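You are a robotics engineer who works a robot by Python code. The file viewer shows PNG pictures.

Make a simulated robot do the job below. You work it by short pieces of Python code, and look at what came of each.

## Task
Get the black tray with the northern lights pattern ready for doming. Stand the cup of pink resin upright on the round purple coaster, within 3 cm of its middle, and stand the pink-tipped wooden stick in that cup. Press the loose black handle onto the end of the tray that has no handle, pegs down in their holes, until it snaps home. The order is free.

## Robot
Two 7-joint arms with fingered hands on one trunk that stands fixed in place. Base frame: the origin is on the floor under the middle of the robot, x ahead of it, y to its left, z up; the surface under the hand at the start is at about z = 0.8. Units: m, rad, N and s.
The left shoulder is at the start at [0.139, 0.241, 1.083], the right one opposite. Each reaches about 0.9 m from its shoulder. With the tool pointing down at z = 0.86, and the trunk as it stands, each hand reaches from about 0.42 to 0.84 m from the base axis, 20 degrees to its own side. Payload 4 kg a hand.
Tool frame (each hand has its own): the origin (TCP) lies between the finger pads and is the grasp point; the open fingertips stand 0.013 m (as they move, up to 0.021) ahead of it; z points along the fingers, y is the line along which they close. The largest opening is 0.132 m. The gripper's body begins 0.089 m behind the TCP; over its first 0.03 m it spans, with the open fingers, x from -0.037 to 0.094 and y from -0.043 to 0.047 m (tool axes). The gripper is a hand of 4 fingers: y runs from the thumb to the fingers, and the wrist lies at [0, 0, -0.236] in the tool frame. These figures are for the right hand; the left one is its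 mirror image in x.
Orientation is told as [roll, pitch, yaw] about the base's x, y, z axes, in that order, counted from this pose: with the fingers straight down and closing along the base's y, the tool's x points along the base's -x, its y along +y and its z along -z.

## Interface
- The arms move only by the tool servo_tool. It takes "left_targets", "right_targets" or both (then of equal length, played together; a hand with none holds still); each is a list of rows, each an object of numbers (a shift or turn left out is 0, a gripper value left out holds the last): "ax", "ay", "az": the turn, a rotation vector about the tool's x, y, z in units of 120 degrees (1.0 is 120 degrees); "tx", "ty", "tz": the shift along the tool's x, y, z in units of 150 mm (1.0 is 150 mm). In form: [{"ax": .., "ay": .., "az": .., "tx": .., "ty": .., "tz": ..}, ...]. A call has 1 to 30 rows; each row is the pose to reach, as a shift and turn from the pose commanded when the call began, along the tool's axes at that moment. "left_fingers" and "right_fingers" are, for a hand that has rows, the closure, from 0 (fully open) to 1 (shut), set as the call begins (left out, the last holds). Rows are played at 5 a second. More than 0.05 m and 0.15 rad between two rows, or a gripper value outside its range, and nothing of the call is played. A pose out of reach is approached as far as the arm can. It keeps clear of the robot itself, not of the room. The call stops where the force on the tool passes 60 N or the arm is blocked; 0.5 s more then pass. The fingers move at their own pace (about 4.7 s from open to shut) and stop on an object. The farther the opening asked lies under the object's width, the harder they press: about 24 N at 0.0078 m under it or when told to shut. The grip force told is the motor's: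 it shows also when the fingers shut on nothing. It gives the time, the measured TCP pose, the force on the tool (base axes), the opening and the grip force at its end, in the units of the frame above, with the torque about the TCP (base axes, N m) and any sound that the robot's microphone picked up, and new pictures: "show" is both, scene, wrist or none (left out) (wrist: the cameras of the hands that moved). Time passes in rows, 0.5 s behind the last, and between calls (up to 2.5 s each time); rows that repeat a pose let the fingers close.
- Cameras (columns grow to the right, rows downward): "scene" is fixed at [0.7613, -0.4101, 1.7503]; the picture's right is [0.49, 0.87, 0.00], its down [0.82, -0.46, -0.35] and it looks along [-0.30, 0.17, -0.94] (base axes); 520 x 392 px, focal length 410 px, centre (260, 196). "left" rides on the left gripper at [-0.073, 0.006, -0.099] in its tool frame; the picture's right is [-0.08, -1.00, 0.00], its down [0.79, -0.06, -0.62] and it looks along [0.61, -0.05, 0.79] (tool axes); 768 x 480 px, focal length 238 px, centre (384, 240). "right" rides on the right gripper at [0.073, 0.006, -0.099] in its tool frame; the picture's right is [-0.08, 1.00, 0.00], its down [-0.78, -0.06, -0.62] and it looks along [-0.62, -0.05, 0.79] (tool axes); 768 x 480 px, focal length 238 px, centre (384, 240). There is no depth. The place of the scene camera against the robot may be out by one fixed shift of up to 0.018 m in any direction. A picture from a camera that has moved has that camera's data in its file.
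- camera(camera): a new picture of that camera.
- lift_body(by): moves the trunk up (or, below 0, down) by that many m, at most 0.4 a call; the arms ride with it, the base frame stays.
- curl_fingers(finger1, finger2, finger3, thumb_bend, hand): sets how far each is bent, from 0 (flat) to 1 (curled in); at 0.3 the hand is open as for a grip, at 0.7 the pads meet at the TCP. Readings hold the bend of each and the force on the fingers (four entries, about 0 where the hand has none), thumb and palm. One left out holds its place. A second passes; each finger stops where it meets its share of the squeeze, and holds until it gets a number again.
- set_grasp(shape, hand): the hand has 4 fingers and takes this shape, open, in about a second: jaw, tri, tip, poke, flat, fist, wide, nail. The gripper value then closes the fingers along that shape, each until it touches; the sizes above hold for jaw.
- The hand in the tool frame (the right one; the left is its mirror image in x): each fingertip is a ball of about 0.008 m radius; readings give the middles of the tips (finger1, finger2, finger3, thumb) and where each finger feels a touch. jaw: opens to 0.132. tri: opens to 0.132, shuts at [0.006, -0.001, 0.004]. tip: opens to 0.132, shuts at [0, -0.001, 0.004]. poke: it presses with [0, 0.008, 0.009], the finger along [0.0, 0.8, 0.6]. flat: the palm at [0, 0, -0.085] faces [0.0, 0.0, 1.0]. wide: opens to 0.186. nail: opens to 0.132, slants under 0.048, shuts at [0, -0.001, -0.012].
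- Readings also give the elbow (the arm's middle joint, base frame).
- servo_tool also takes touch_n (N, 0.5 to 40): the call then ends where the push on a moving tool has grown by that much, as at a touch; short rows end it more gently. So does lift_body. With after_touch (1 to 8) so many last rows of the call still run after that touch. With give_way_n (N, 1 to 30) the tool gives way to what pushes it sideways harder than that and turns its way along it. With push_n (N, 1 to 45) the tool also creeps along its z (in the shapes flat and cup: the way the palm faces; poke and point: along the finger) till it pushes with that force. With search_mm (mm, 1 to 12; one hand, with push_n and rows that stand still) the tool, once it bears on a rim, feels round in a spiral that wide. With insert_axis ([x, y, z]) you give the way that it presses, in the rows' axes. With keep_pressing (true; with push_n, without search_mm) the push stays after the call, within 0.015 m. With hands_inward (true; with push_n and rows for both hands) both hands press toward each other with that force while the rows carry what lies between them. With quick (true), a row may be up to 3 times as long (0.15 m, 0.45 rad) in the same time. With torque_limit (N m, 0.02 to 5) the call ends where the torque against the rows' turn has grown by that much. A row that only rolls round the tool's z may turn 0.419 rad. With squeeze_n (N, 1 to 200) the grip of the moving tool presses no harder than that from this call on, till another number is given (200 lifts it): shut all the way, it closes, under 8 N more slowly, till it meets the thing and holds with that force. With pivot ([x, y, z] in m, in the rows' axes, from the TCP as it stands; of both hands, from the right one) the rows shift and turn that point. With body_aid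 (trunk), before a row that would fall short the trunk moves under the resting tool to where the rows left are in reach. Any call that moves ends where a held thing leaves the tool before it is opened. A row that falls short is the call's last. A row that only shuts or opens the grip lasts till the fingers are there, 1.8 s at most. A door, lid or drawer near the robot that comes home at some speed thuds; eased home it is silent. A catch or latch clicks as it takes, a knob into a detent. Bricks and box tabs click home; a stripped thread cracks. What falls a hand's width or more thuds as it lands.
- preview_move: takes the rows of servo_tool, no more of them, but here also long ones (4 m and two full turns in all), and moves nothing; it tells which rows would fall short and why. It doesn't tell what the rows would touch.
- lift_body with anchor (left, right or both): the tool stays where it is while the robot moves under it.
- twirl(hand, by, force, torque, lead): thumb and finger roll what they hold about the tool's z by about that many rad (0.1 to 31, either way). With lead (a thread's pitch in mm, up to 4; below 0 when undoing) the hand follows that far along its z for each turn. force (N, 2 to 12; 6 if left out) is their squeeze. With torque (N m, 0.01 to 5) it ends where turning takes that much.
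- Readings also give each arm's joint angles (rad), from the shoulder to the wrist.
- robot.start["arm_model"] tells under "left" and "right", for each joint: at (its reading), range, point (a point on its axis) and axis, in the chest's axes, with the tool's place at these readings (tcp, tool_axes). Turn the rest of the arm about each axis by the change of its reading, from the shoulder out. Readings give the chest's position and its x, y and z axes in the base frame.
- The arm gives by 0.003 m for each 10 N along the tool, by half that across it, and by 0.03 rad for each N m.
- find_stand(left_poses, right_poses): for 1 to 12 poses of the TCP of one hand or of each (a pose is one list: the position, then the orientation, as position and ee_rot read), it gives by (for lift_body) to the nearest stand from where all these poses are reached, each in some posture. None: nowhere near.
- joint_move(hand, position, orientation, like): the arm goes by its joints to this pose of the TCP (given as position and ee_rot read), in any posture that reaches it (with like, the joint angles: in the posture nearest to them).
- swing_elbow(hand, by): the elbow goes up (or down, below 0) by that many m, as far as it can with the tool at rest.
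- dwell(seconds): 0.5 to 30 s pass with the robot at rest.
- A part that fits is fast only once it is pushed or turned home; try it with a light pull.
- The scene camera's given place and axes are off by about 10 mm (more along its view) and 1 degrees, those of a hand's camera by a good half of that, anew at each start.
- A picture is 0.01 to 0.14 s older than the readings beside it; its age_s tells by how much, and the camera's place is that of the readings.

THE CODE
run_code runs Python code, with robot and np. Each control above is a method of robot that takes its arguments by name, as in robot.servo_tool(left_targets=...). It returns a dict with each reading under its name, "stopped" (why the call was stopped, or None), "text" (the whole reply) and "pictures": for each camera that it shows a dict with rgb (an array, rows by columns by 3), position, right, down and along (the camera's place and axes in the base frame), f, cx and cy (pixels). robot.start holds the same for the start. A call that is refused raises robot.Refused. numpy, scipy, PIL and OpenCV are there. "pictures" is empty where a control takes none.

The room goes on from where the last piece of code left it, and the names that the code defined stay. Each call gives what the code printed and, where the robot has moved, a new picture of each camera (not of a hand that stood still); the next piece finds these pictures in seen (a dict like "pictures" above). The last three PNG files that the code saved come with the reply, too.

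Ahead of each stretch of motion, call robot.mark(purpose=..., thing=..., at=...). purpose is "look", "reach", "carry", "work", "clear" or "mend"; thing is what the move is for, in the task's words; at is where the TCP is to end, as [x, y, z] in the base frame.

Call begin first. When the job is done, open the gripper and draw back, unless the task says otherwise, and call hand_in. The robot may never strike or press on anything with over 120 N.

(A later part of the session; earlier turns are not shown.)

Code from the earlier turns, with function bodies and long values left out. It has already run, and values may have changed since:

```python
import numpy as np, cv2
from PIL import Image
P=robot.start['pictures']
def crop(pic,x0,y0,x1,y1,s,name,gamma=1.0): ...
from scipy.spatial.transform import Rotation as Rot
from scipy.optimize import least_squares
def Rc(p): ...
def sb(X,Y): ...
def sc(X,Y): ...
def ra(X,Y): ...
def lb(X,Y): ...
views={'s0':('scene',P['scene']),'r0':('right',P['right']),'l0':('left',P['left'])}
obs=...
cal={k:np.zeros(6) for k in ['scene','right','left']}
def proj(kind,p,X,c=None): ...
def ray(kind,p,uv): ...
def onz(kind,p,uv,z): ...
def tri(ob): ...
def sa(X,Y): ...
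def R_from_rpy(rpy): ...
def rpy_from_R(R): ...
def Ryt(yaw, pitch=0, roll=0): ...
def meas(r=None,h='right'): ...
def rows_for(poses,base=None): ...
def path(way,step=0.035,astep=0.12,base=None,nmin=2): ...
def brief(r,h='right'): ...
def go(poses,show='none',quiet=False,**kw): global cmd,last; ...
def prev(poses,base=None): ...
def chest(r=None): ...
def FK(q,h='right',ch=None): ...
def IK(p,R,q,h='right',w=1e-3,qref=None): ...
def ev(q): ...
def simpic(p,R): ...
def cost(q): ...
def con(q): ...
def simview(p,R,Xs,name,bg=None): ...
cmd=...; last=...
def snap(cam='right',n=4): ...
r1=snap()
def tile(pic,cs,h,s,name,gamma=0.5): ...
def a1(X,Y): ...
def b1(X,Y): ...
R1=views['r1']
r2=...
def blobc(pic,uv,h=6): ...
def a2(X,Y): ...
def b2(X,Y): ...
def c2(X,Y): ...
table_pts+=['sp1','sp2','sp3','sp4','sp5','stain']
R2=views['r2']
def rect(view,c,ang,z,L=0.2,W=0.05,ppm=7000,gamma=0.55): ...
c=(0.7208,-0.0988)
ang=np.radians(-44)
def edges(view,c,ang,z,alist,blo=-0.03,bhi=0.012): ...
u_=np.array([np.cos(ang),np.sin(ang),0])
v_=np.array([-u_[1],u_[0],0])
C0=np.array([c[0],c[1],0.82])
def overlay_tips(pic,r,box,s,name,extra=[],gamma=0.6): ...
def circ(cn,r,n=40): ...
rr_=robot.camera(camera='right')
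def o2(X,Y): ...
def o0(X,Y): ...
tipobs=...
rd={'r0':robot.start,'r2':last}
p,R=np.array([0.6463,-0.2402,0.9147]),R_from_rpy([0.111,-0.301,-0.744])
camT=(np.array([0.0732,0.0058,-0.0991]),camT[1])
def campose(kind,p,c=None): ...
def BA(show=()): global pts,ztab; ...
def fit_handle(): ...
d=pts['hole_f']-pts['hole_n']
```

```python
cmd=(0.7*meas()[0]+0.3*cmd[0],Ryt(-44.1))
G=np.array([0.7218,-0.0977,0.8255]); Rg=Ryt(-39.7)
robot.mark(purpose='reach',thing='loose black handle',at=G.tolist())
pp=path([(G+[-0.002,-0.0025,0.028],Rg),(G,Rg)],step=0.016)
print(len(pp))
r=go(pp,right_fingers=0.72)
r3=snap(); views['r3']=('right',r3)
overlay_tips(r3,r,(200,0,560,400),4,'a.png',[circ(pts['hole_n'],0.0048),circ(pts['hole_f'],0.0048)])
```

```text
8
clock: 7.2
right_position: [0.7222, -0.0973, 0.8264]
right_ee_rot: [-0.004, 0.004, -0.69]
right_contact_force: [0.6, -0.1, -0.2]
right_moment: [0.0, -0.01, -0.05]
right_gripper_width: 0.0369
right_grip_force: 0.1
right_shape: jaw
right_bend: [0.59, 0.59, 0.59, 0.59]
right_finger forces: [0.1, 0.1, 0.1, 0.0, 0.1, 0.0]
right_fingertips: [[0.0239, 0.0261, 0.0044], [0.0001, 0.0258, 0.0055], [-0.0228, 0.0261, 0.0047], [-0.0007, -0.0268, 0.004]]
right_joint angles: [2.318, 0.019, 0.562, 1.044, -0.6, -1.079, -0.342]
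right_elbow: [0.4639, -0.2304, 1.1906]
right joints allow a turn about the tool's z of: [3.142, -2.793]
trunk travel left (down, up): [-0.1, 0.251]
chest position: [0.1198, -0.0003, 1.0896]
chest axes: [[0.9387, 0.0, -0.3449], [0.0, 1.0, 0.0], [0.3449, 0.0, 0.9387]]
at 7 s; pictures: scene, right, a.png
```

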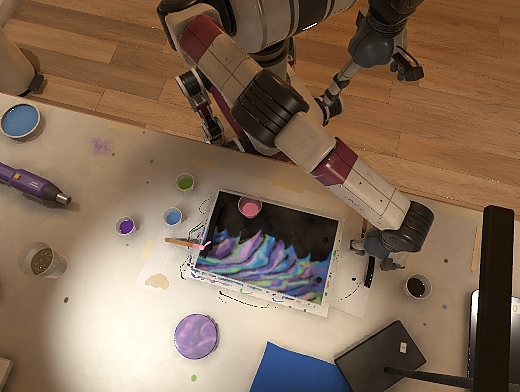

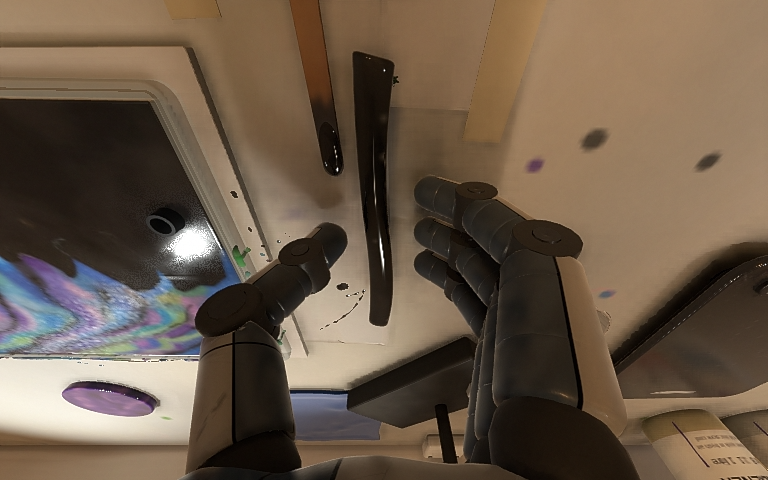

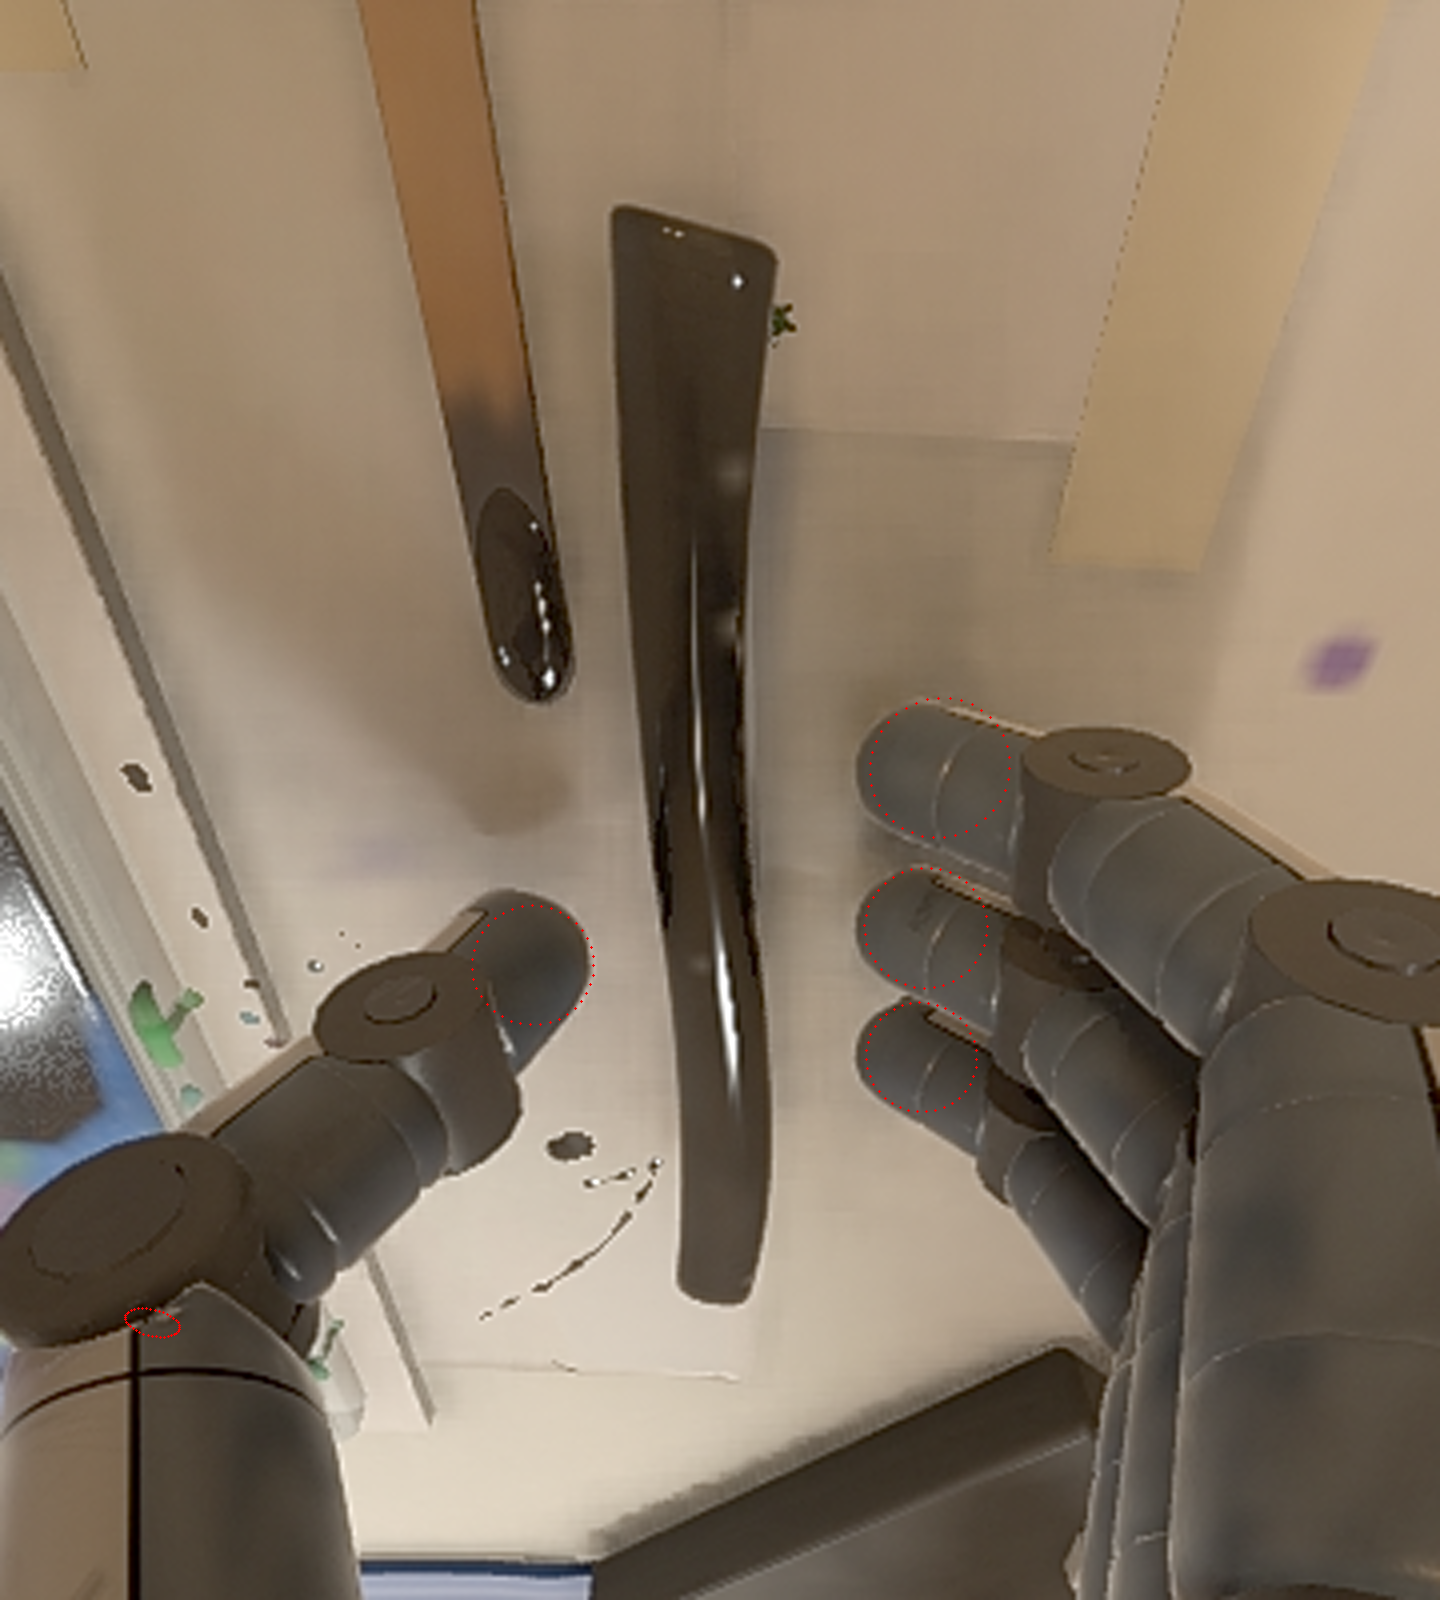

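```python
def a3(X,Y): return (200+X/4,Y/4)
for n,ur in [('d1',(535,166)),('d2',(595,139)),('d3',(708,161))]: obs[n]['r3']=blobc(r3,ur,18)
for n,X in dict(md=(136,777),sp6=(199,916),sp1=(342,934),sp2=(358,945),sp3=(316,966),blob=(570,1145),sp5=(485,1316)).items(): obs[n]['r3']=a3(*X)
obs['gdot2']['r3']=blobc(r3,(166,418),7)
obs['he_n']={'r2':a2(1378,185),'r3':a3(777,255)}
obs['he_f']={'r2':a2(1171,1564),'r3':a3(746,1303),'r1':a1(970,960)}
BA(['hole_n','hole_f','he_n','he_f','hend'])
fit_handle()
R3=views['r3']
E3=edges(R3,c,ang,0.823,np.arange(-0.07,0.071,0.01),-0.0115,0.0125); print((np.c_[E3[:,0],E3[:,1:].mean(1),E3[:,2]-E3[:,1]]*1e3).round(1).T)
d=pts['hole_f']-pts['hole_n']; print(np.linalg.norm(d),np.degrees(np.arctan2(d[1],d[0])),(pts['hole_f']+pts['hole_n'])/2)
overlay_tips(r3,r,(120,180,220,260),8,'a.png',[circ(pts['hole_n'],0.0048)])
Image.fromarray(np.vstack([rect(v,c,ang,0.824,W=0.04) for v in (R1,R2,R3)])).save('b.png')
```

```text
r0 [ 0.      0.0002 -0.     -0.0006  0.0006 -0.0006]
r1 [-0.0002 -0.0001  0.0001  0.0001 -0.0002 -0.0011]
r2 [-0.0003 -0.0004 -0.      0.0008  0.0001  0.0003]
r3 [ 0.0004  0.0002 -0.     -0.0002 -0.0005  0.0017]
scene [-0.0017  0.007  -0.0128 -0.0022 -0.0055  0.0099] [0.0038 0.0051 0.0016 0.0052 0.0037 0.0016]
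right [ 0.0006 -0.0026 -0.0009  0.0065  0.0102  0.0061] [0.0005 0.0004 0.0008 0.0016 0.0014 0.0016]
left [-0.0002  0.0045 -0.0023  0.0071  0.0036  0.0099] [0.0016 0.0024 0.0021 0.0042 0.0032 0.0037]
ztab 0.8011420985338906 0.0008287282071448523 radii [0.00793202 0.00907345] [ 0.1  0.2  0.  -0.2  0.1  0.1 -0.  -0.5 -0.2 -0.5 -0.3  0.3 -0.  -0.1  0.1 -0.2  0.1  0.3 -0.   0.2  0.3 -0.3  0.3 -0.1  0.3 -0.1 -0.1]
stick_hi [ 0.5225 -0.432   0.8446] [0.0007 0.0008 0.0008] {'s0': [-0.2, 1.6], 'r0': [-0.0, 0.0], 'l0': [-0.2, -1.0], 'r1': [-0.1, 0.2], 'r2': [-0.2, -0.3]}
hend [ 0.5362 -0.4427  0.8416] [0.0007 0.0008 0.0008] {'s0': [-0.2, -0.8], 'r0': [0.1, 1.1], 'l0': [0.2, 0.2], 'r1': [-0.2, -0.2], 'r2': [0.5, 0.1]}
hole_f [ 0.7095 -0.2377  0.8223] [0.0007 0.0006 0.001 ] {'s0': [0.1, 0.0], 'r1': [-0.0, -0.1], 'r2': [-0.0, 0.1]}
hole_n [ 0.6383 -0.1742  0.8226] [0.0006 0.0005 0.0009] {'s0': [0.4, -0.5], 'r1': [-0.1, 0.1], 'r2': [0.1, -0.1]}
paper [ 0.8311 -0.1983  0.8014] [0.0011 0.0006 0.0009] {'s0': [0.4, 1.3], 'r1': [0.1, -0.4], 'r2': [-0.4, -0.0]}
he_n [ 0.6717 -0.043   0.8239] [0.0007 0.0005 0.0012] {'r2': [0.0, 0.2], 'r3': [-0.0, -0.1]}
he_f [ 0.7811 -0.1504  0.8247] [0.0008 0.0005 0.0009] {'r2': [0.0, -0.0], 'r3': [-0.0, 0.0], 'r1': [-0.0, -0.0]}
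[-0.0001 -0.0141  0.0027  0.0121  0.0085  0.8212] 0.39677967727459146 pegs b -0.002072616922427284 0.001962028716549895 pegang -41.56665087427099 midang -39.690315667077286
[(np.float64(-0.0485), np.float64(-0.0062)), (np.float64(0.0479), np.float64(-0.0026)), (np.float64(0.0468), np.float64(0.002))]
[[-70.  -60.  -50.  -40.  -30.  -20.  -10.    0.   10.   20.   30.   40.   50.   60.   70. ]
 [ -0.4  -2.   -2.4  -2.9  -2.3  -1.9  -1.3  -0.4   0.3   0.8   1.2   1.3   1.1   0.6  -0.4]
 [ 15.6  13.   12.5  11.3  11.8  12.1  12.2  12.8  12.9  13.5  13.9  14.4  14.6  14.4  14.3]]
0.09535953341090771 -41.73064747707704 [ 0.67390454 -0.20595421  0.82244661]
at 7 s; pictures: a.png, b.png
```

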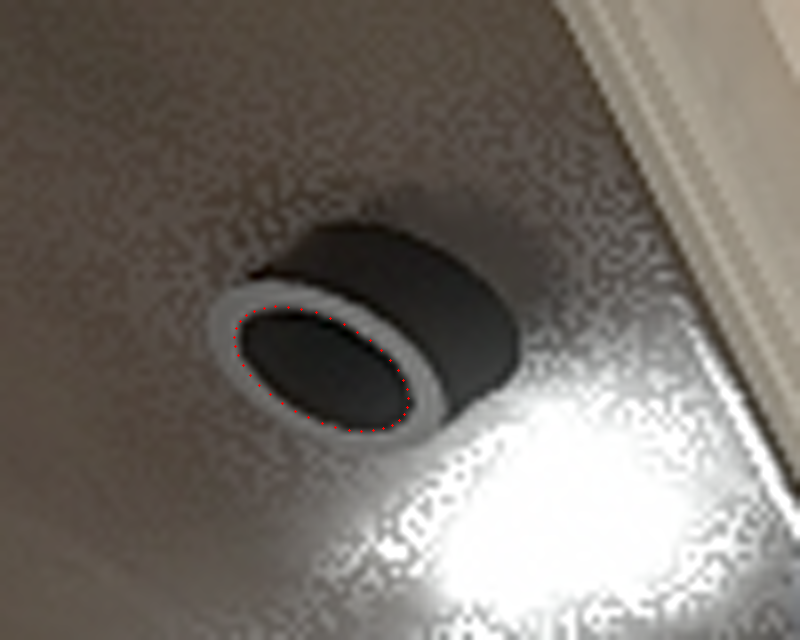

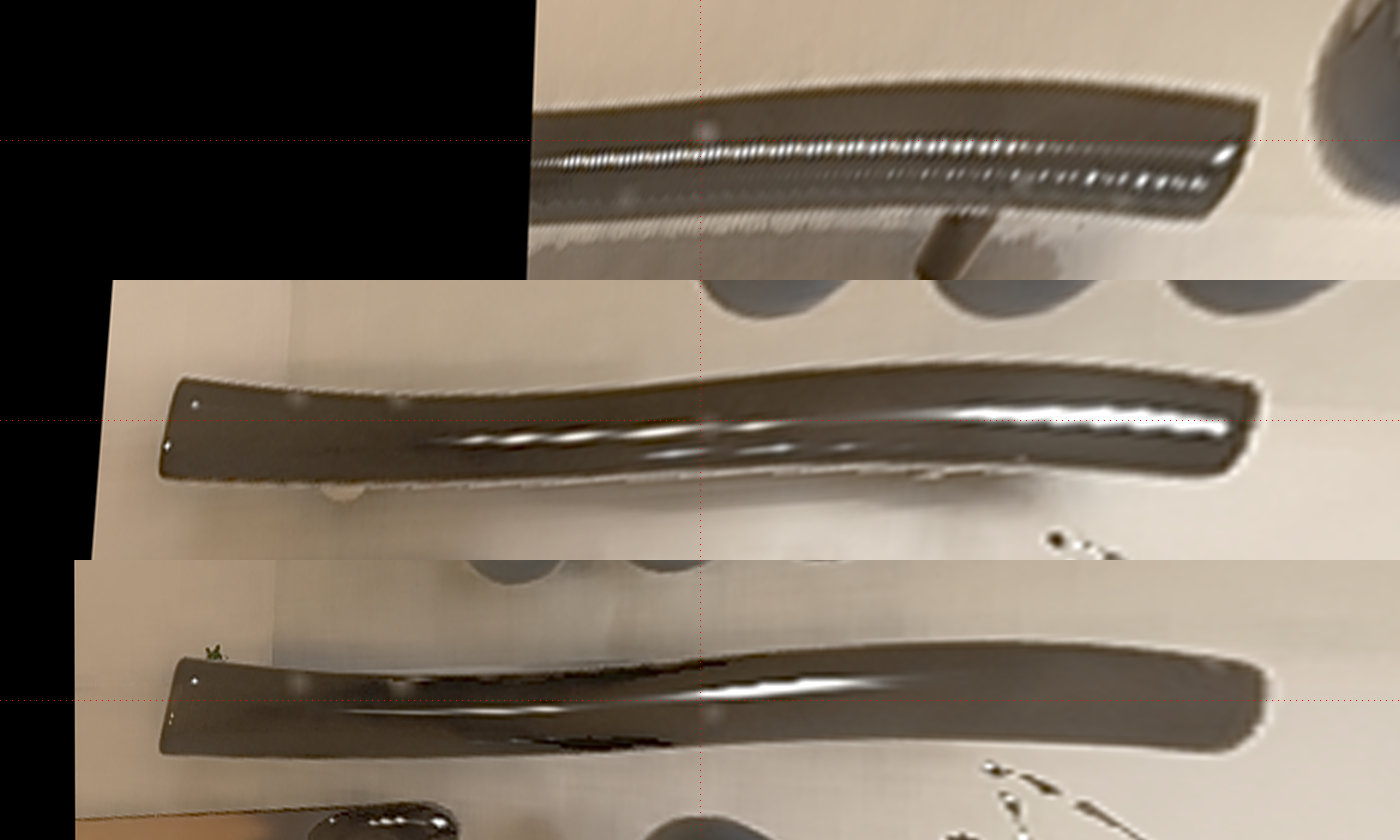

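```python
G2=G+[-0.001,-0.0006,-0.0002]
r=go([(G2,Rg)]*7,right_fingers=1.0)
rg=r
r4=snap(); R4=('right',r4)
r4['delta']=r3['delta']
Image.fromarray(np.vstack([rect(v,c,ang,0.824,W=0.04) for v in (R3,R4)])).save('b.png')
overlay_tips(r4,r,(250,30,500,350),4,'a.png')
```

```text
clock: 9.1
right_position: [0.7221, -0.0974, 0.8263]
right_ee_rot: [-0.004, 0.004, -0.69]
right_contact_force: [-1.0, 0.4, -0.7]
right_mean force: [0.09, -0.39, 0.26]
right_moment: [0.0, -0.01, -0.01]
right_gripper_width: 0.0115
right_grip_force: 24.0
right_shape: jaw
right_bend: [0.68, 0.68, 0.67, 0.67]
right_finger forces: [6.8, 6.7, 6.8, 0.0, 20.4, 0.1]
right_fingertips: [[0.0231, 0.0125, 0.0055], [0.0011, 0.0123, 0.0051], [-0.0231, 0.0129, 0.0051], [-0.0003, -0.0124, 0.0019]]
right_touch: [[0.0233, 0.007, 0.0042], [0.0007, 0.0072, 0.0036], [-0.0238, 0.0071, 0.0043], [0.0001, -0.0067, 0.0027]]
right_joint angles: [2.32, 0.019, 0.562, 1.045, -0.6, -1.077, -0.342]
right_elbow: [0.464, -0.2314, 1.1923]
right joints allow a turn about the tool's z of: [3.142, -2.793]
trunk travel left (down, up): [-0.1, 0.251]
chest position: [0.12, -0.0003, 1.0896]
chest axes: [[0.9385, 0.0, -0.3452], [0.0, 1.0, 0.0], [0.3452, 0.0, 0.9385]]
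at 9 s; pictures: scene, right, b.png, a.png
```

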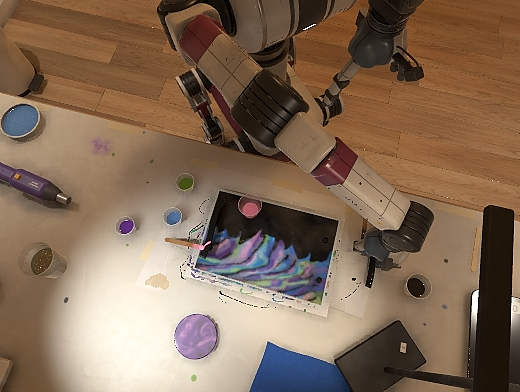

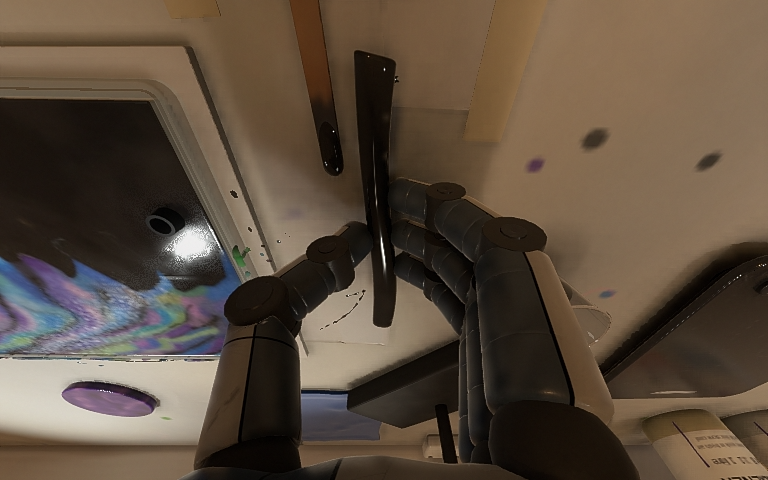

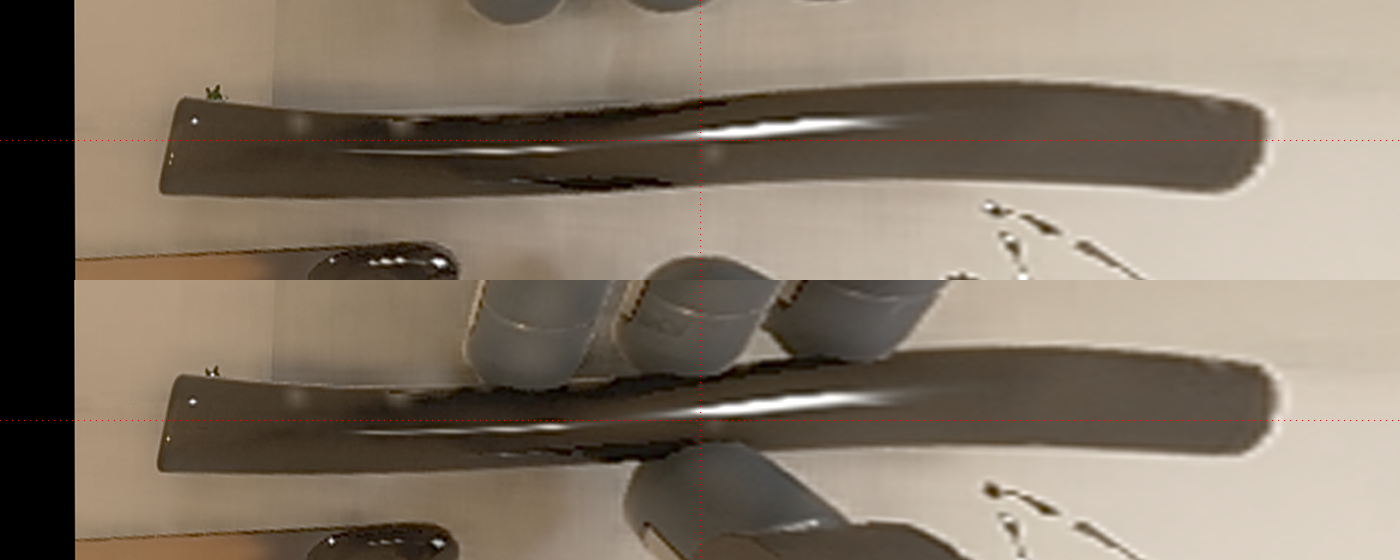

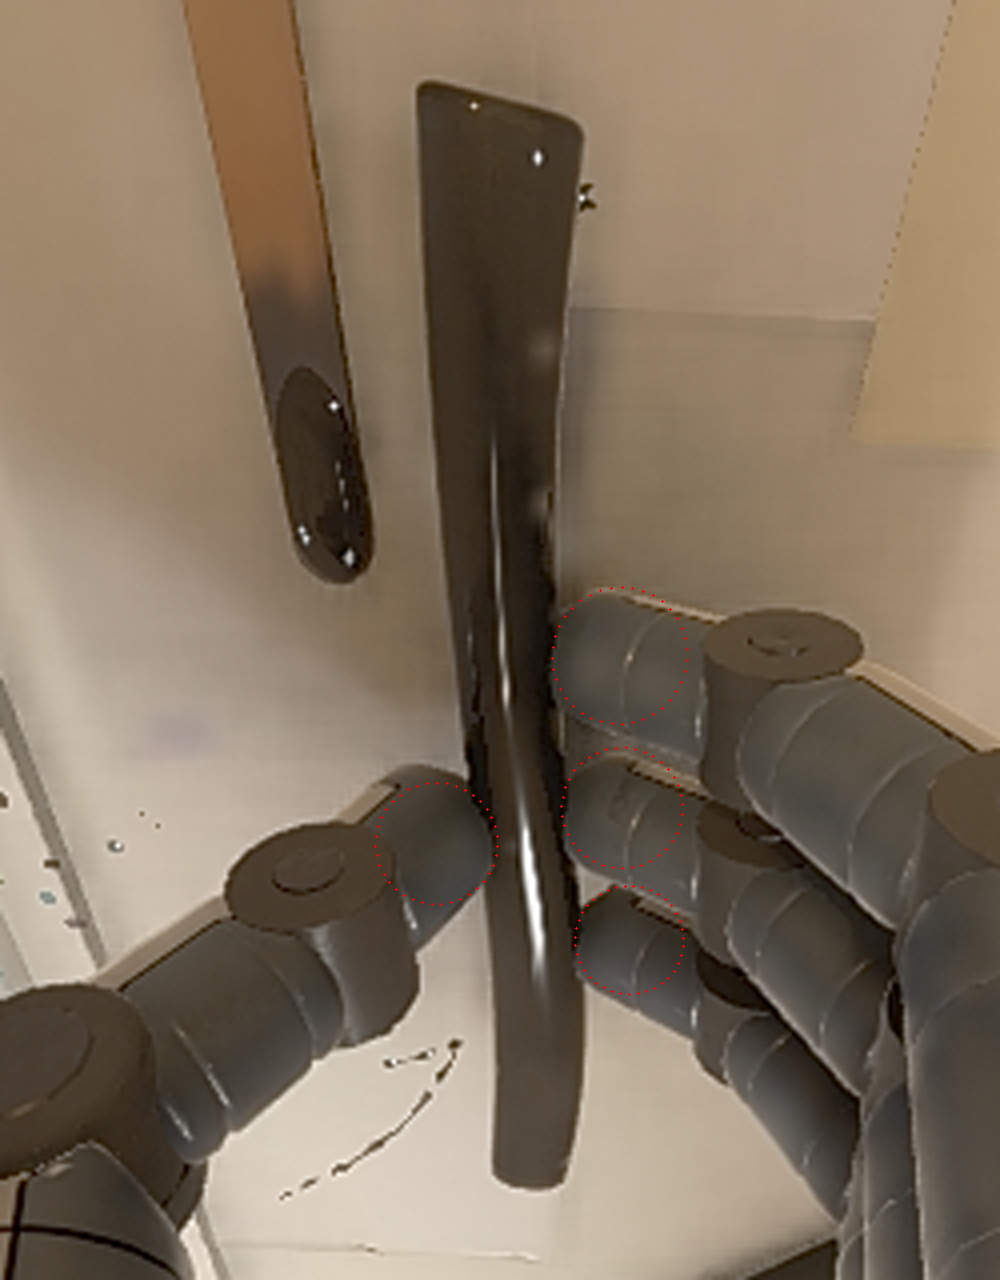

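```python
al=np.array([-0.06,-0.055,-0.05,-0.045,0.045,0.05,0.055,0.06])
e3=edges(R3,c,ang,0.823,al,-0.0115,0.0125); e4=edges(R4,c,ang,0.823,al,-0.0115,0.0135)
db=e4[:,1:].mean(1)-e3[:,1:].mean(1); print((db*1e3).round(2))
dn,df=db[:4].mean(),db[4:].mean()
pegn=C0+(-0.0482)*u_+(-0.0022+dn-0.0005)*v_; pegf=C0+0.0472*u_+(0.0016+df-0.0005)*v_; pegn[2]=pegf[2]=ztab
def toolpose(pic):
    o,R=campose('right',pic); Rt=R@(camT[1]@Rot.from_rotvec(cal['right'][3:]).as_matrix()).T
    return o-Rt@(camT[0]+camT[1]@cal['right'][:3]),Rt
pt,Rt=toolpose(r4); print('tool by camera',pt,np.degrees(rpy_from_R(Rt)),'read',meas()[0])
pegT=[Rt.T@(x-pt) for x in (pegn,pegf)]; print(pegT)
hc=(pts['hole_f']+pts['hole_n'])/2; hang=np.arctan2(d[1],d[0]); pang=np.arctan2(*(pegf-pegn)[[1,0]])
print(np.degrees([hang,pang]))
dR=Rot.from_euler('z',hang-pang).as_matrix()
p_now=meas()[0]
H=hc+dR@(p_now-(pegn+pegf)/2); RH=Ryt(np.degrees(-0.690+hang-pang)); print('H',H,np.degrees(rpy_from_R(RH)))
robot.mark(purpose='carry',thing='loose black handle',at=(H+[0,0,0.003]).tolist())
pp=path([(G2+[-0.001,-0.002,0.024],Rg),((G2+H)/2*[1,1,0]+[0,0,0.866],RH),(H+[0.001,0.002,0.013],RH),(H+[0,0,0.0035],RH)],step=0.018)
print(len(pp))
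r=go(pp)
r5=snap(); views['r5']=('right',r5); R5=views['r5']
```

```text
[0.6  0.65 0.65 0.75 2.1  2.25 2.3  2.3 ]
tool by camera [ 0.7214043  -0.09821077  0.82574861] [ -0.1782657    0.11570615 -39.50184281] read [ 0.7221 -0.0974  0.8263]
[array([0.04825301, 0.00098677, 0.02470106]), array([-0.0472745 , -0.00113732,  0.02451475])]
[-41.73064748 -40.77526659]
H [ 0.67512227 -0.20538933  0.84760451] [  0.           0.         -40.48946875]
11
clock: 11.8
right_position: [0.6761, -0.2044, 0.851]
right_ee_rot: [-0.002, 0.006, -0.697]
right_contact_force: [0.3, -0.6, -0.8]
right_moment: [0.03, 0.01, -0.02]
right_gripper_width: 0.0116
right_grip_force: 24.4
right_shape: jaw
right_bend: [0.67, 0.68, 0.67, 0.67]
right_finger forces: [6.9, 7.1, 7.2, 0.0, 21.4, 0.0]
right_fingertips: [[0.0229, 0.0136, 0.005], [0.0011, 0.0123, 0.0051], [-0.0231, 0.0129, 0.0051], [-0.0003, -0.0124, 0.0019]]
right_touch: [[0.0236, 0.007, 0.0038], [0.0003, 0.0068, 0.0035], [-0.0236, 0.0073, 0.0039], [0.0001, -0.0061, 0.004]]
right_joint angles: [2.525, 0.274, 0.476, 1.424, -0.677, -0.962, -0.367]
right_elbow: [0.4272, -0.3223, 1.2515]
right joints allow a turn about the tool's z of: [3.665, -2.793]
trunk travel left (down, up): [-0.1, 0.251]
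chest position: [0.1197, -0.0003, 1.0898]
chest axes: [[0.9388, 0.0, -0.3443], [0.0, 1.0, 0.0], [0.3443, 0.0, 0.9388]]
at 12 s; pictures: scene, right
```

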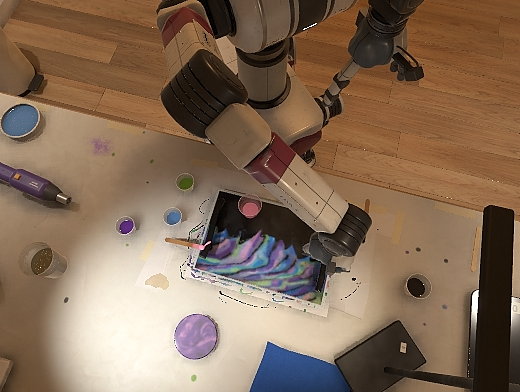

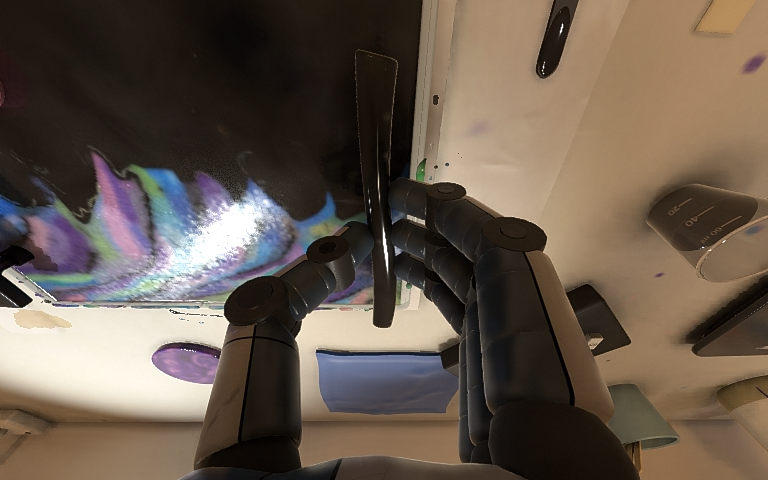

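```python
r5['delta']=np.zeros(6)
for n,h in [('md',8),('sp6',5),('sp3',4),('sp1',2),('sp2',2),('pdot',7),('mg',5),('sp7',3)]:
    u=proj(*R5,pts[n]); b=blobc(r5,u,h); print(n,u.round(1),np.round(b,1))
for n in ['d1','peak','cloth','stain','tray_fl','tray_fr','hend']: print(n,proj(*R5,pts[n]).round(1))
crop(r5,330,30,490,340,5,'a.png',0.45)
Image.fromarray(np.hstack([cv2.resize((255*(x['rgb'][40:340,335:425]/255)**0.45).astype(np.uint8),None,fx=5,fy=5,interpolation=cv2.INTER_CUBIC) for x in (r4,r5)])).save('b.png')
crop(r5,0,130,340,400,4,'c.png',0.7)
```

```text
md [435.4 100.4] [435.6  99.9]
sp6 [431.4 145.9] [427.9 144.8]
sp3 [447. 165.] [447.2 164.6]
sp1 [458.3 154.2] [458.5 153.5]
sp2 [460.6 158.3] [461.5 157.5]
pdot [658.8 275.7] [659.5 275.1]
mg [408.6 285.2] [409.8 283.4]
sp7 [412.7 246. ] [413.7 244.1]
d1 [753.4  65.2]
peak [ 91.9 152.6]
cloth [316.2 350.6]
stain [ 71.9 324.7]
tray_fl [400.  305.5]
tray_fr [ 56.9 300.5]
hend [ 10.5 306.8]
at 12 s; pictures: a.png, b.png, c.png
```

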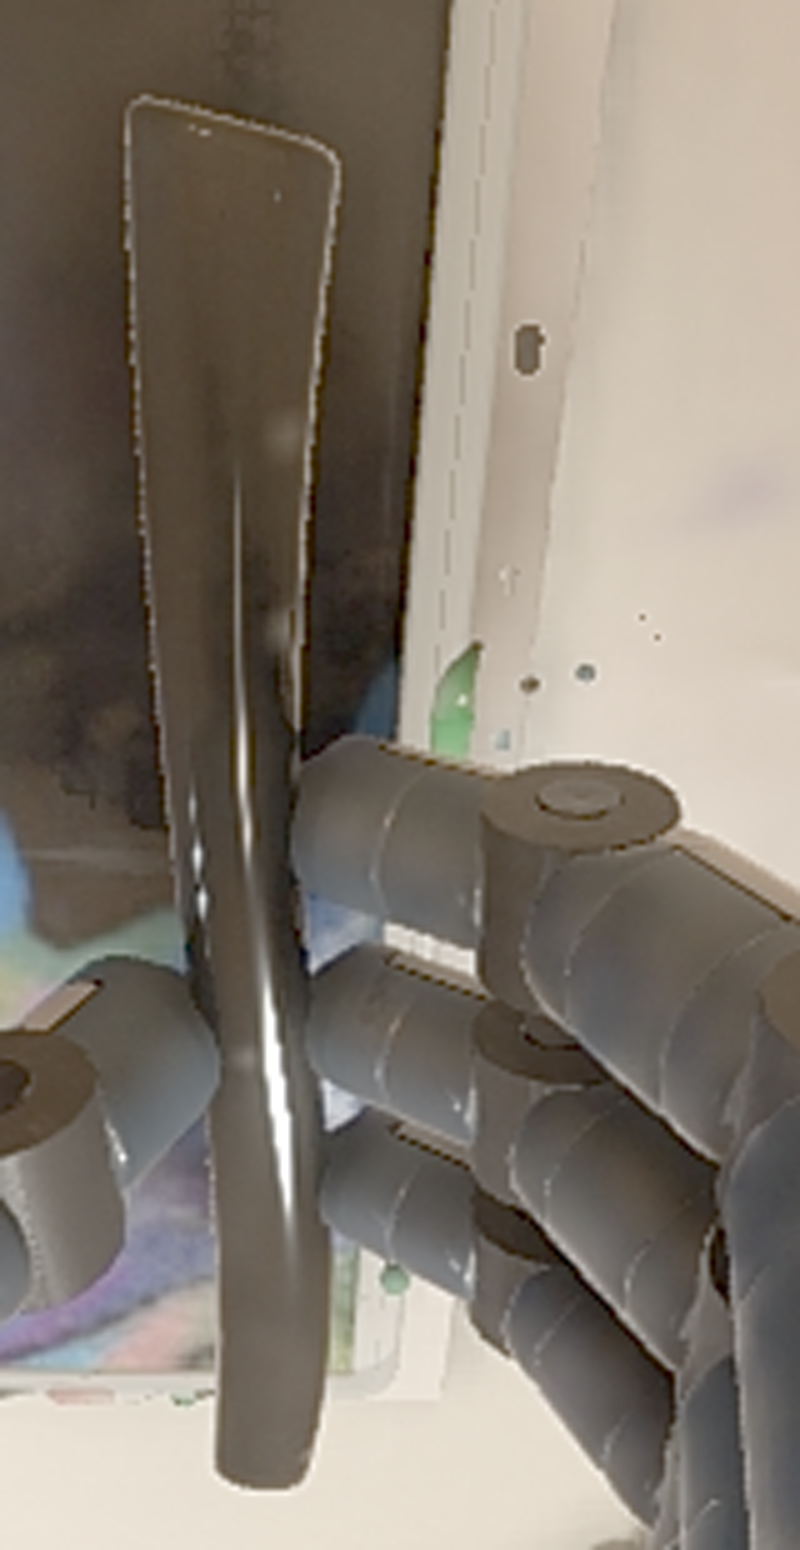

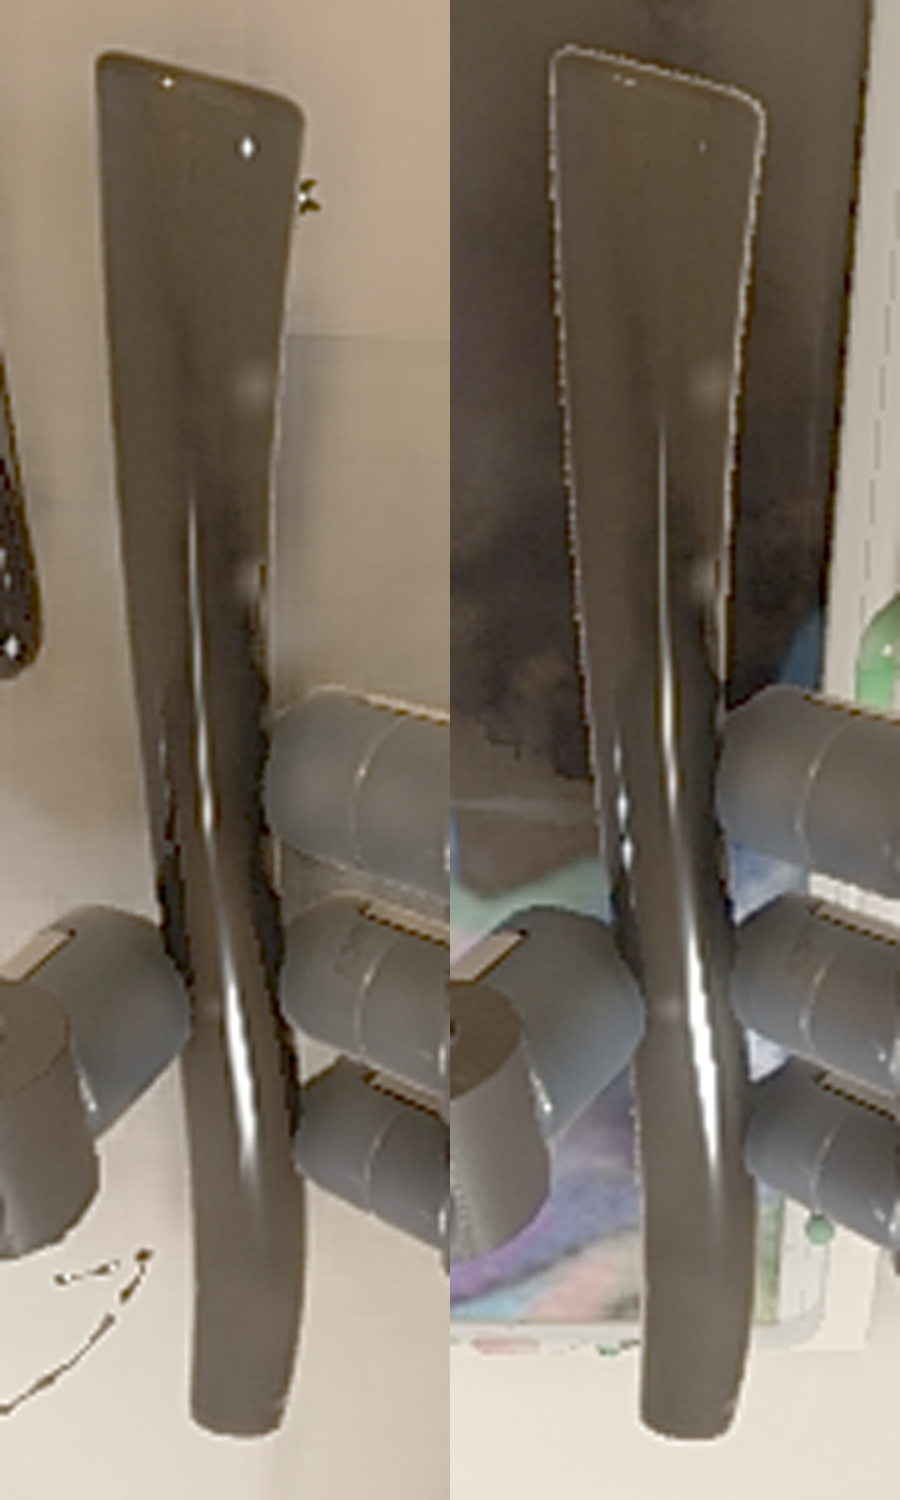

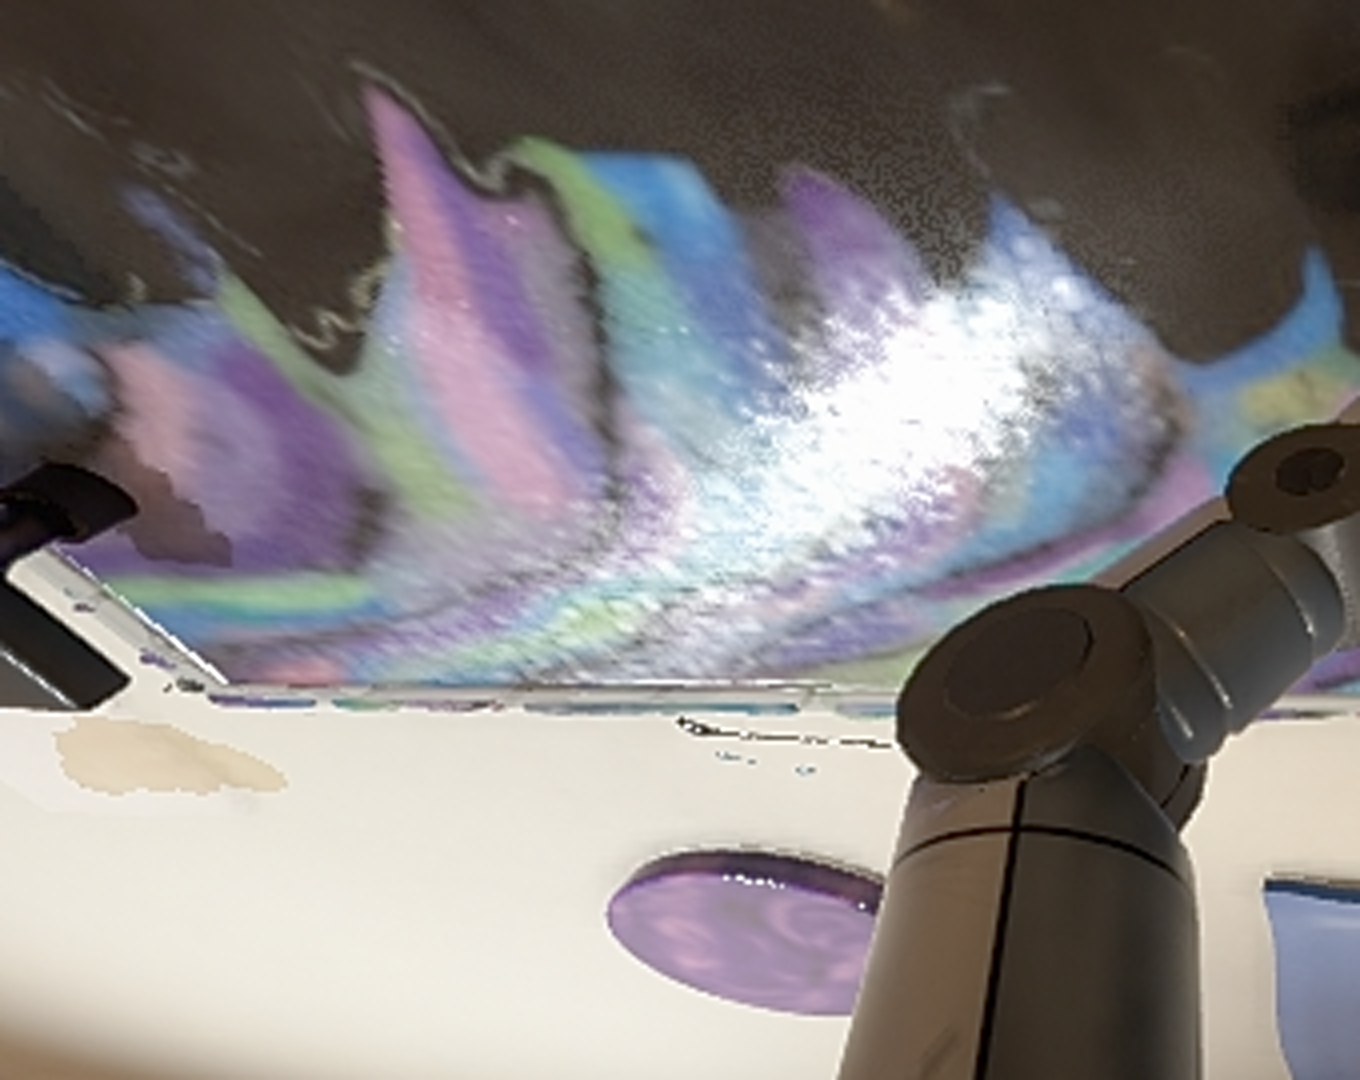

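```python
def a5(X,Y): return (330+X/5,30+Y/5)
def c5(X,Y): return (X/4,130+Y/4)
for n,uv in dict(md=(435.6,99.9),sp3=(447.2,164.6),sp1=a5(642,617),sp2=a5(657,637),pdot=(659.5,275.1),mg=a5(394,1281),d1=blobc(r5,(753,65),14),peak=c5(368,88),stain=c5(288,781),tray_fr=c5(228,684),cloth=c5(1265,883)).items(): obs[n]['r5']=uv
obs['hole_n']['r3']=(120+325/8,180+371/8)
BA(['hole_n','hole_f'])
pt5,Rt5=toolpose(r5); print(pt5,np.degrees(rpy_from_R(Rt5)))
for x,h in zip(pegT,('hole_n','hole_f')):
    e=pt5+Rt5@(x+[0,0.0002,0])-pts[h]; print(h,'peg - hole: along %.1f across %.1f up %.1f mm'%(e@u_*1e3,e@v_*1e3,e[2]*1e3))
print(cmd[0],np.degrees(rpy_from_R(cmd[1])))
```

```text
r0 [ 0.0001  0.0003 -0.     -0.0007  0.0007 -0.0007]
r1 [-0.0002 -0.0002  0.     -0.     -0.0001 -0.0013]
r2 [-0.0003 -0.0005 -0.0001  0.0006  0.0001  0.0001]
r3 [ 0.0004  0.0002 -0.0001 -0.0002 -0.0005  0.0016]
r5 [-0.0001  0.0002  0.0002  0.0004 -0.0002  0.0007]
scene [-0.0014  0.0071 -0.0127 -0.002  -0.0057  0.0097] [0.0037 0.0051 0.0016 0.0052 0.0037 0.0016]
right [ 0.0005 -0.0026 -0.0009  0.0065  0.0103  0.0063] [0.0005 0.0004 0.0007 0.0015 0.0014 0.0015]
left [-0.0004  0.0046 -0.0023  0.0069  0.0039  0.0098] [0.0016 0.0024 0.0021 0.0042 0.0032 0.0037]
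ztab 0.8012410797323282 0.0008090494488519166 radii [0.00791552 0.00906379] [ 0.1  0.2  0.  -0.2  0.1  0.1 -0.  -0.5 -0.2 -0.5 -0.3  0.3 -0.1 -0.1  0.1 -0.2  0.1  0.3 -0.   0.2  0.3 -0.3  0.3 -0.2  0.3 -0.1 -0.1]
stick_hi [ 0.5225 -0.4319  0.8447] [0.0006 0.0008 0.0008] {'s0': [-0.2, 1.6], 'r0': [-0.0, 0.0], 'l0': [-0.2, -1.0], 'r1': [-0.1, 0.2], 'r2': [-0.2, -0.3]}
hend [ 0.5362 -0.4426  0.8416] [0.0006 0.0008 0.0008] {'s0': [-0.2, -0.8], 'r0': [0.1, 1.1], 'l0': [0.2, 0.3], 'r1': [-0.2, -0.2], 'r2': [0.5, 0.0]}
hole_f [ 0.7094 -0.2376  0.8223] [0.0007 0.0006 0.001 ] {'s0': [0.1, 0.0], 'r1': [-0.0, -0.1], 'r2': [-0.0, 0.1]}
hole_n [ 0.6383 -0.1741  0.8226] [0.0006 0.0005 0.0008] {'s0': [0.4, -0.5], 'r1': [-0.1, 0.2], 'r2': [0.2, -0.1], 'r3': [-0.0, -0.1]}
paper [ 0.831  -0.1981  0.8015] [0.0011 0.0006 0.0009] {'s0': [0.4, 1.3], 'r1': [0.1, -0.4], 'r2': [-0.4, -0.0]}
[ 0.67535001 -0.20512337  0.85181077] [ -0.17341348   0.14623981 -40.02922643]
hole_n peg - hole: along -0.1 across 1.2 up 4.6 mm
hole_f peg - hole: along 0.1 across 1.9 up 4.8 mm
[ 0.67512227 -0.20538933  0.85110451] [  0.           0.         -40.48946875]
at 12 s; pictures: none, as the robot has not moved
```

```python
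H2=H-0.0013*v_; RH2=Ryt(-40.8)
robot.mark(purpose='work',thing='loose black handle',at=[float(H2[0]),float(H2[1]),0.841])
pp=[(np.r_[H2[:2],z],RH2) for z in (0.8497,0.848,0.846,0.844,0.842,0.8405)]
r=go(pp,touch_n=4)
```

```text
clock: 13.5
right_position: [0.6752, -0.2055, 0.8474]
right_ee_rot: [-0.002, 0.005, -0.707]
right_contact_force: [-0.2, -0.3, 1.5]
right_moment: [0.01, 0.01, -0.02]
right_gripper_width: 0.0116
right_grip_force: 24.0
right_shape: jaw
right_bend: [0.68, 0.68, 0.67, 0.67]
right_finger forces: [6.9, 7.8, 7.3, 0.0, 22.2, 0.0]
right_fingertips: [[0.0234, 0.0132, 0.0048], [-0.0002, 0.0116, 0.0034], [-0.0231, 0.0129, 0.0051], [-0.0003, -0.0124, 0.0019]]
right_touch: [[0.0224, 0.0067, 0.0043], [-0.0004, 0.0072, 0.0042], [-0.0221, 0.0073, 0.0038], [0.0002, -0.006, 0.0039]]
right_joint angles: [2.519, 0.272, 0.469, 1.426, -0.677, -0.949, -0.36]
right_elbow: [0.4297, -0.3208, 1.2474]
right joints allow a turn about the tool's z of: [3.665, -2.793]
trunk travel left (down, up): [-0.101, 0.25]
chest position: [0.1196, -0.0003, 1.0898]
chest axes: [[0.9389, 0.0, -0.3443], [0.0, 1.0, 0.0], [0.3443, 0.0, 0.9389]]
stopped in row 6 (right hand): the force on the tool changed by as much as was asked; the commanded pose now lies on the row's line, as far along as the tool got
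at 13 s; pictures: scene, right
```

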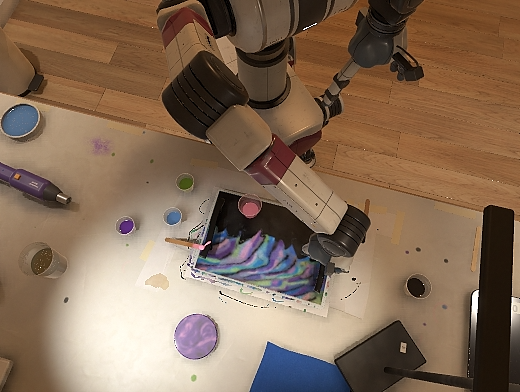

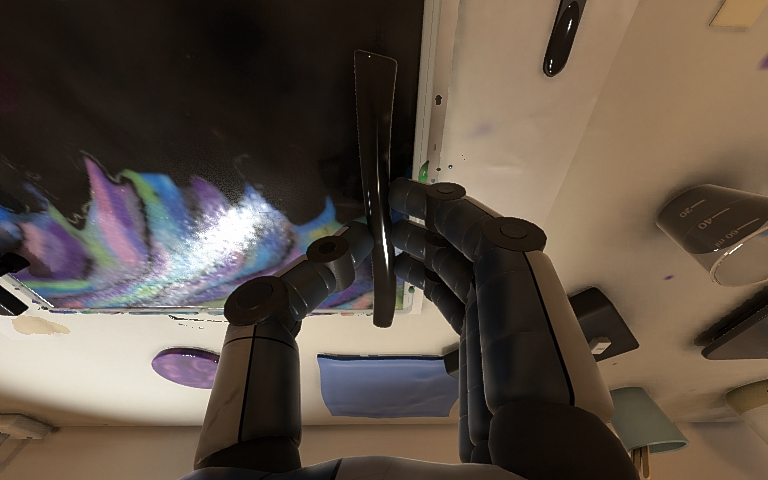

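```python
def locate(pic,names=(('md',8),('sp3',4),('sp1',2),('pdot',7)),extra={}):
    pic['delta']=np.zeros(6); V=('right',pic)
    ob={n:blobc(pic,proj(*V,pts[n]),h) for n,h in names}; ob.update(extra)
    f=lambda dl: np.r_[dl[:3]/0.0005,dl[3:]/0.0015,np.concatenate([(proj(*V,pts[n],cal['right']+dl)-uv)/0.3 for n,uv in ob.items()])]
    s=least_squares(f,np.zeros(6),x_scale=1e-3,loss='soft_l1'); pic['delta']=s.x; print('delta',s.x.round(4),(s.fun[6:]*.3).round(1))
def track(src,dst,names,vs):
    out={}; a=np.asarray(src['rgb']).mean(2).astype(np.uint8); b=np.asarray(dst['rgb']).mean(2).astype(np.uint8); dst['delta']=np.zeros(6)
    p0=np.array([obs[n][vs] for n in names],np.float32)-.5; p1=np.array([proj('right',dst,pts[n]) for n in names],np.float32)-.5
    p1,st,_=cv2.calcOpticalFlowPyrLK(a,b,p0,p1,winSize=(9,9),maxLevel=0,flags=cv2.OPTFLOW_USE_INITIAL_FLOW)
    return {n:p1[i]+.5 for i,n in enumerate(names) if st[i]}
def pegerr(pic):
    pt_,Rt_=toolpose(pic); print(pt_,np.degrees(rpy_from_R(Rt_)))
    for x,h in zip(pegT,('hole_n','hole_f')):
        e=pt_+Rt_@(x+[0,0.0002,0])-pts[h]; print(h,'peg - hole: along %.1f across %.1f up %.1f mm'%(e@u_*1e3,e@v_*1e3,e[2]*1e3))
r6=snap(); locate(r6,extra=track(r5,r6,['peak','stain','tray_fr','cloth','mg'],'r5')); pegerr(r6)
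```

```text
delta [-0.0004  0.0012 -0.0002  0.0005 -0.0008 -0.    ] [ 0.2 -0.   0.3  0.  -0.2 -0.3 -0.1 -0.  -0.1  0.5  0.7  0.  -0.3 -0.2 -0.3 -0.1 -0.2  0.5]
[ 0.6749341  -0.20605725  0.84636736] [ -0.15198287   0.12730641 -40.48122984]
hole_n peg - hole: along 0.2 across 0.6 up -0.9 mm
hole_f peg - hole: along 0.5 across 0.6 up -0.6 mm
at 13 s; pictures: none, as the robot has not moved
```

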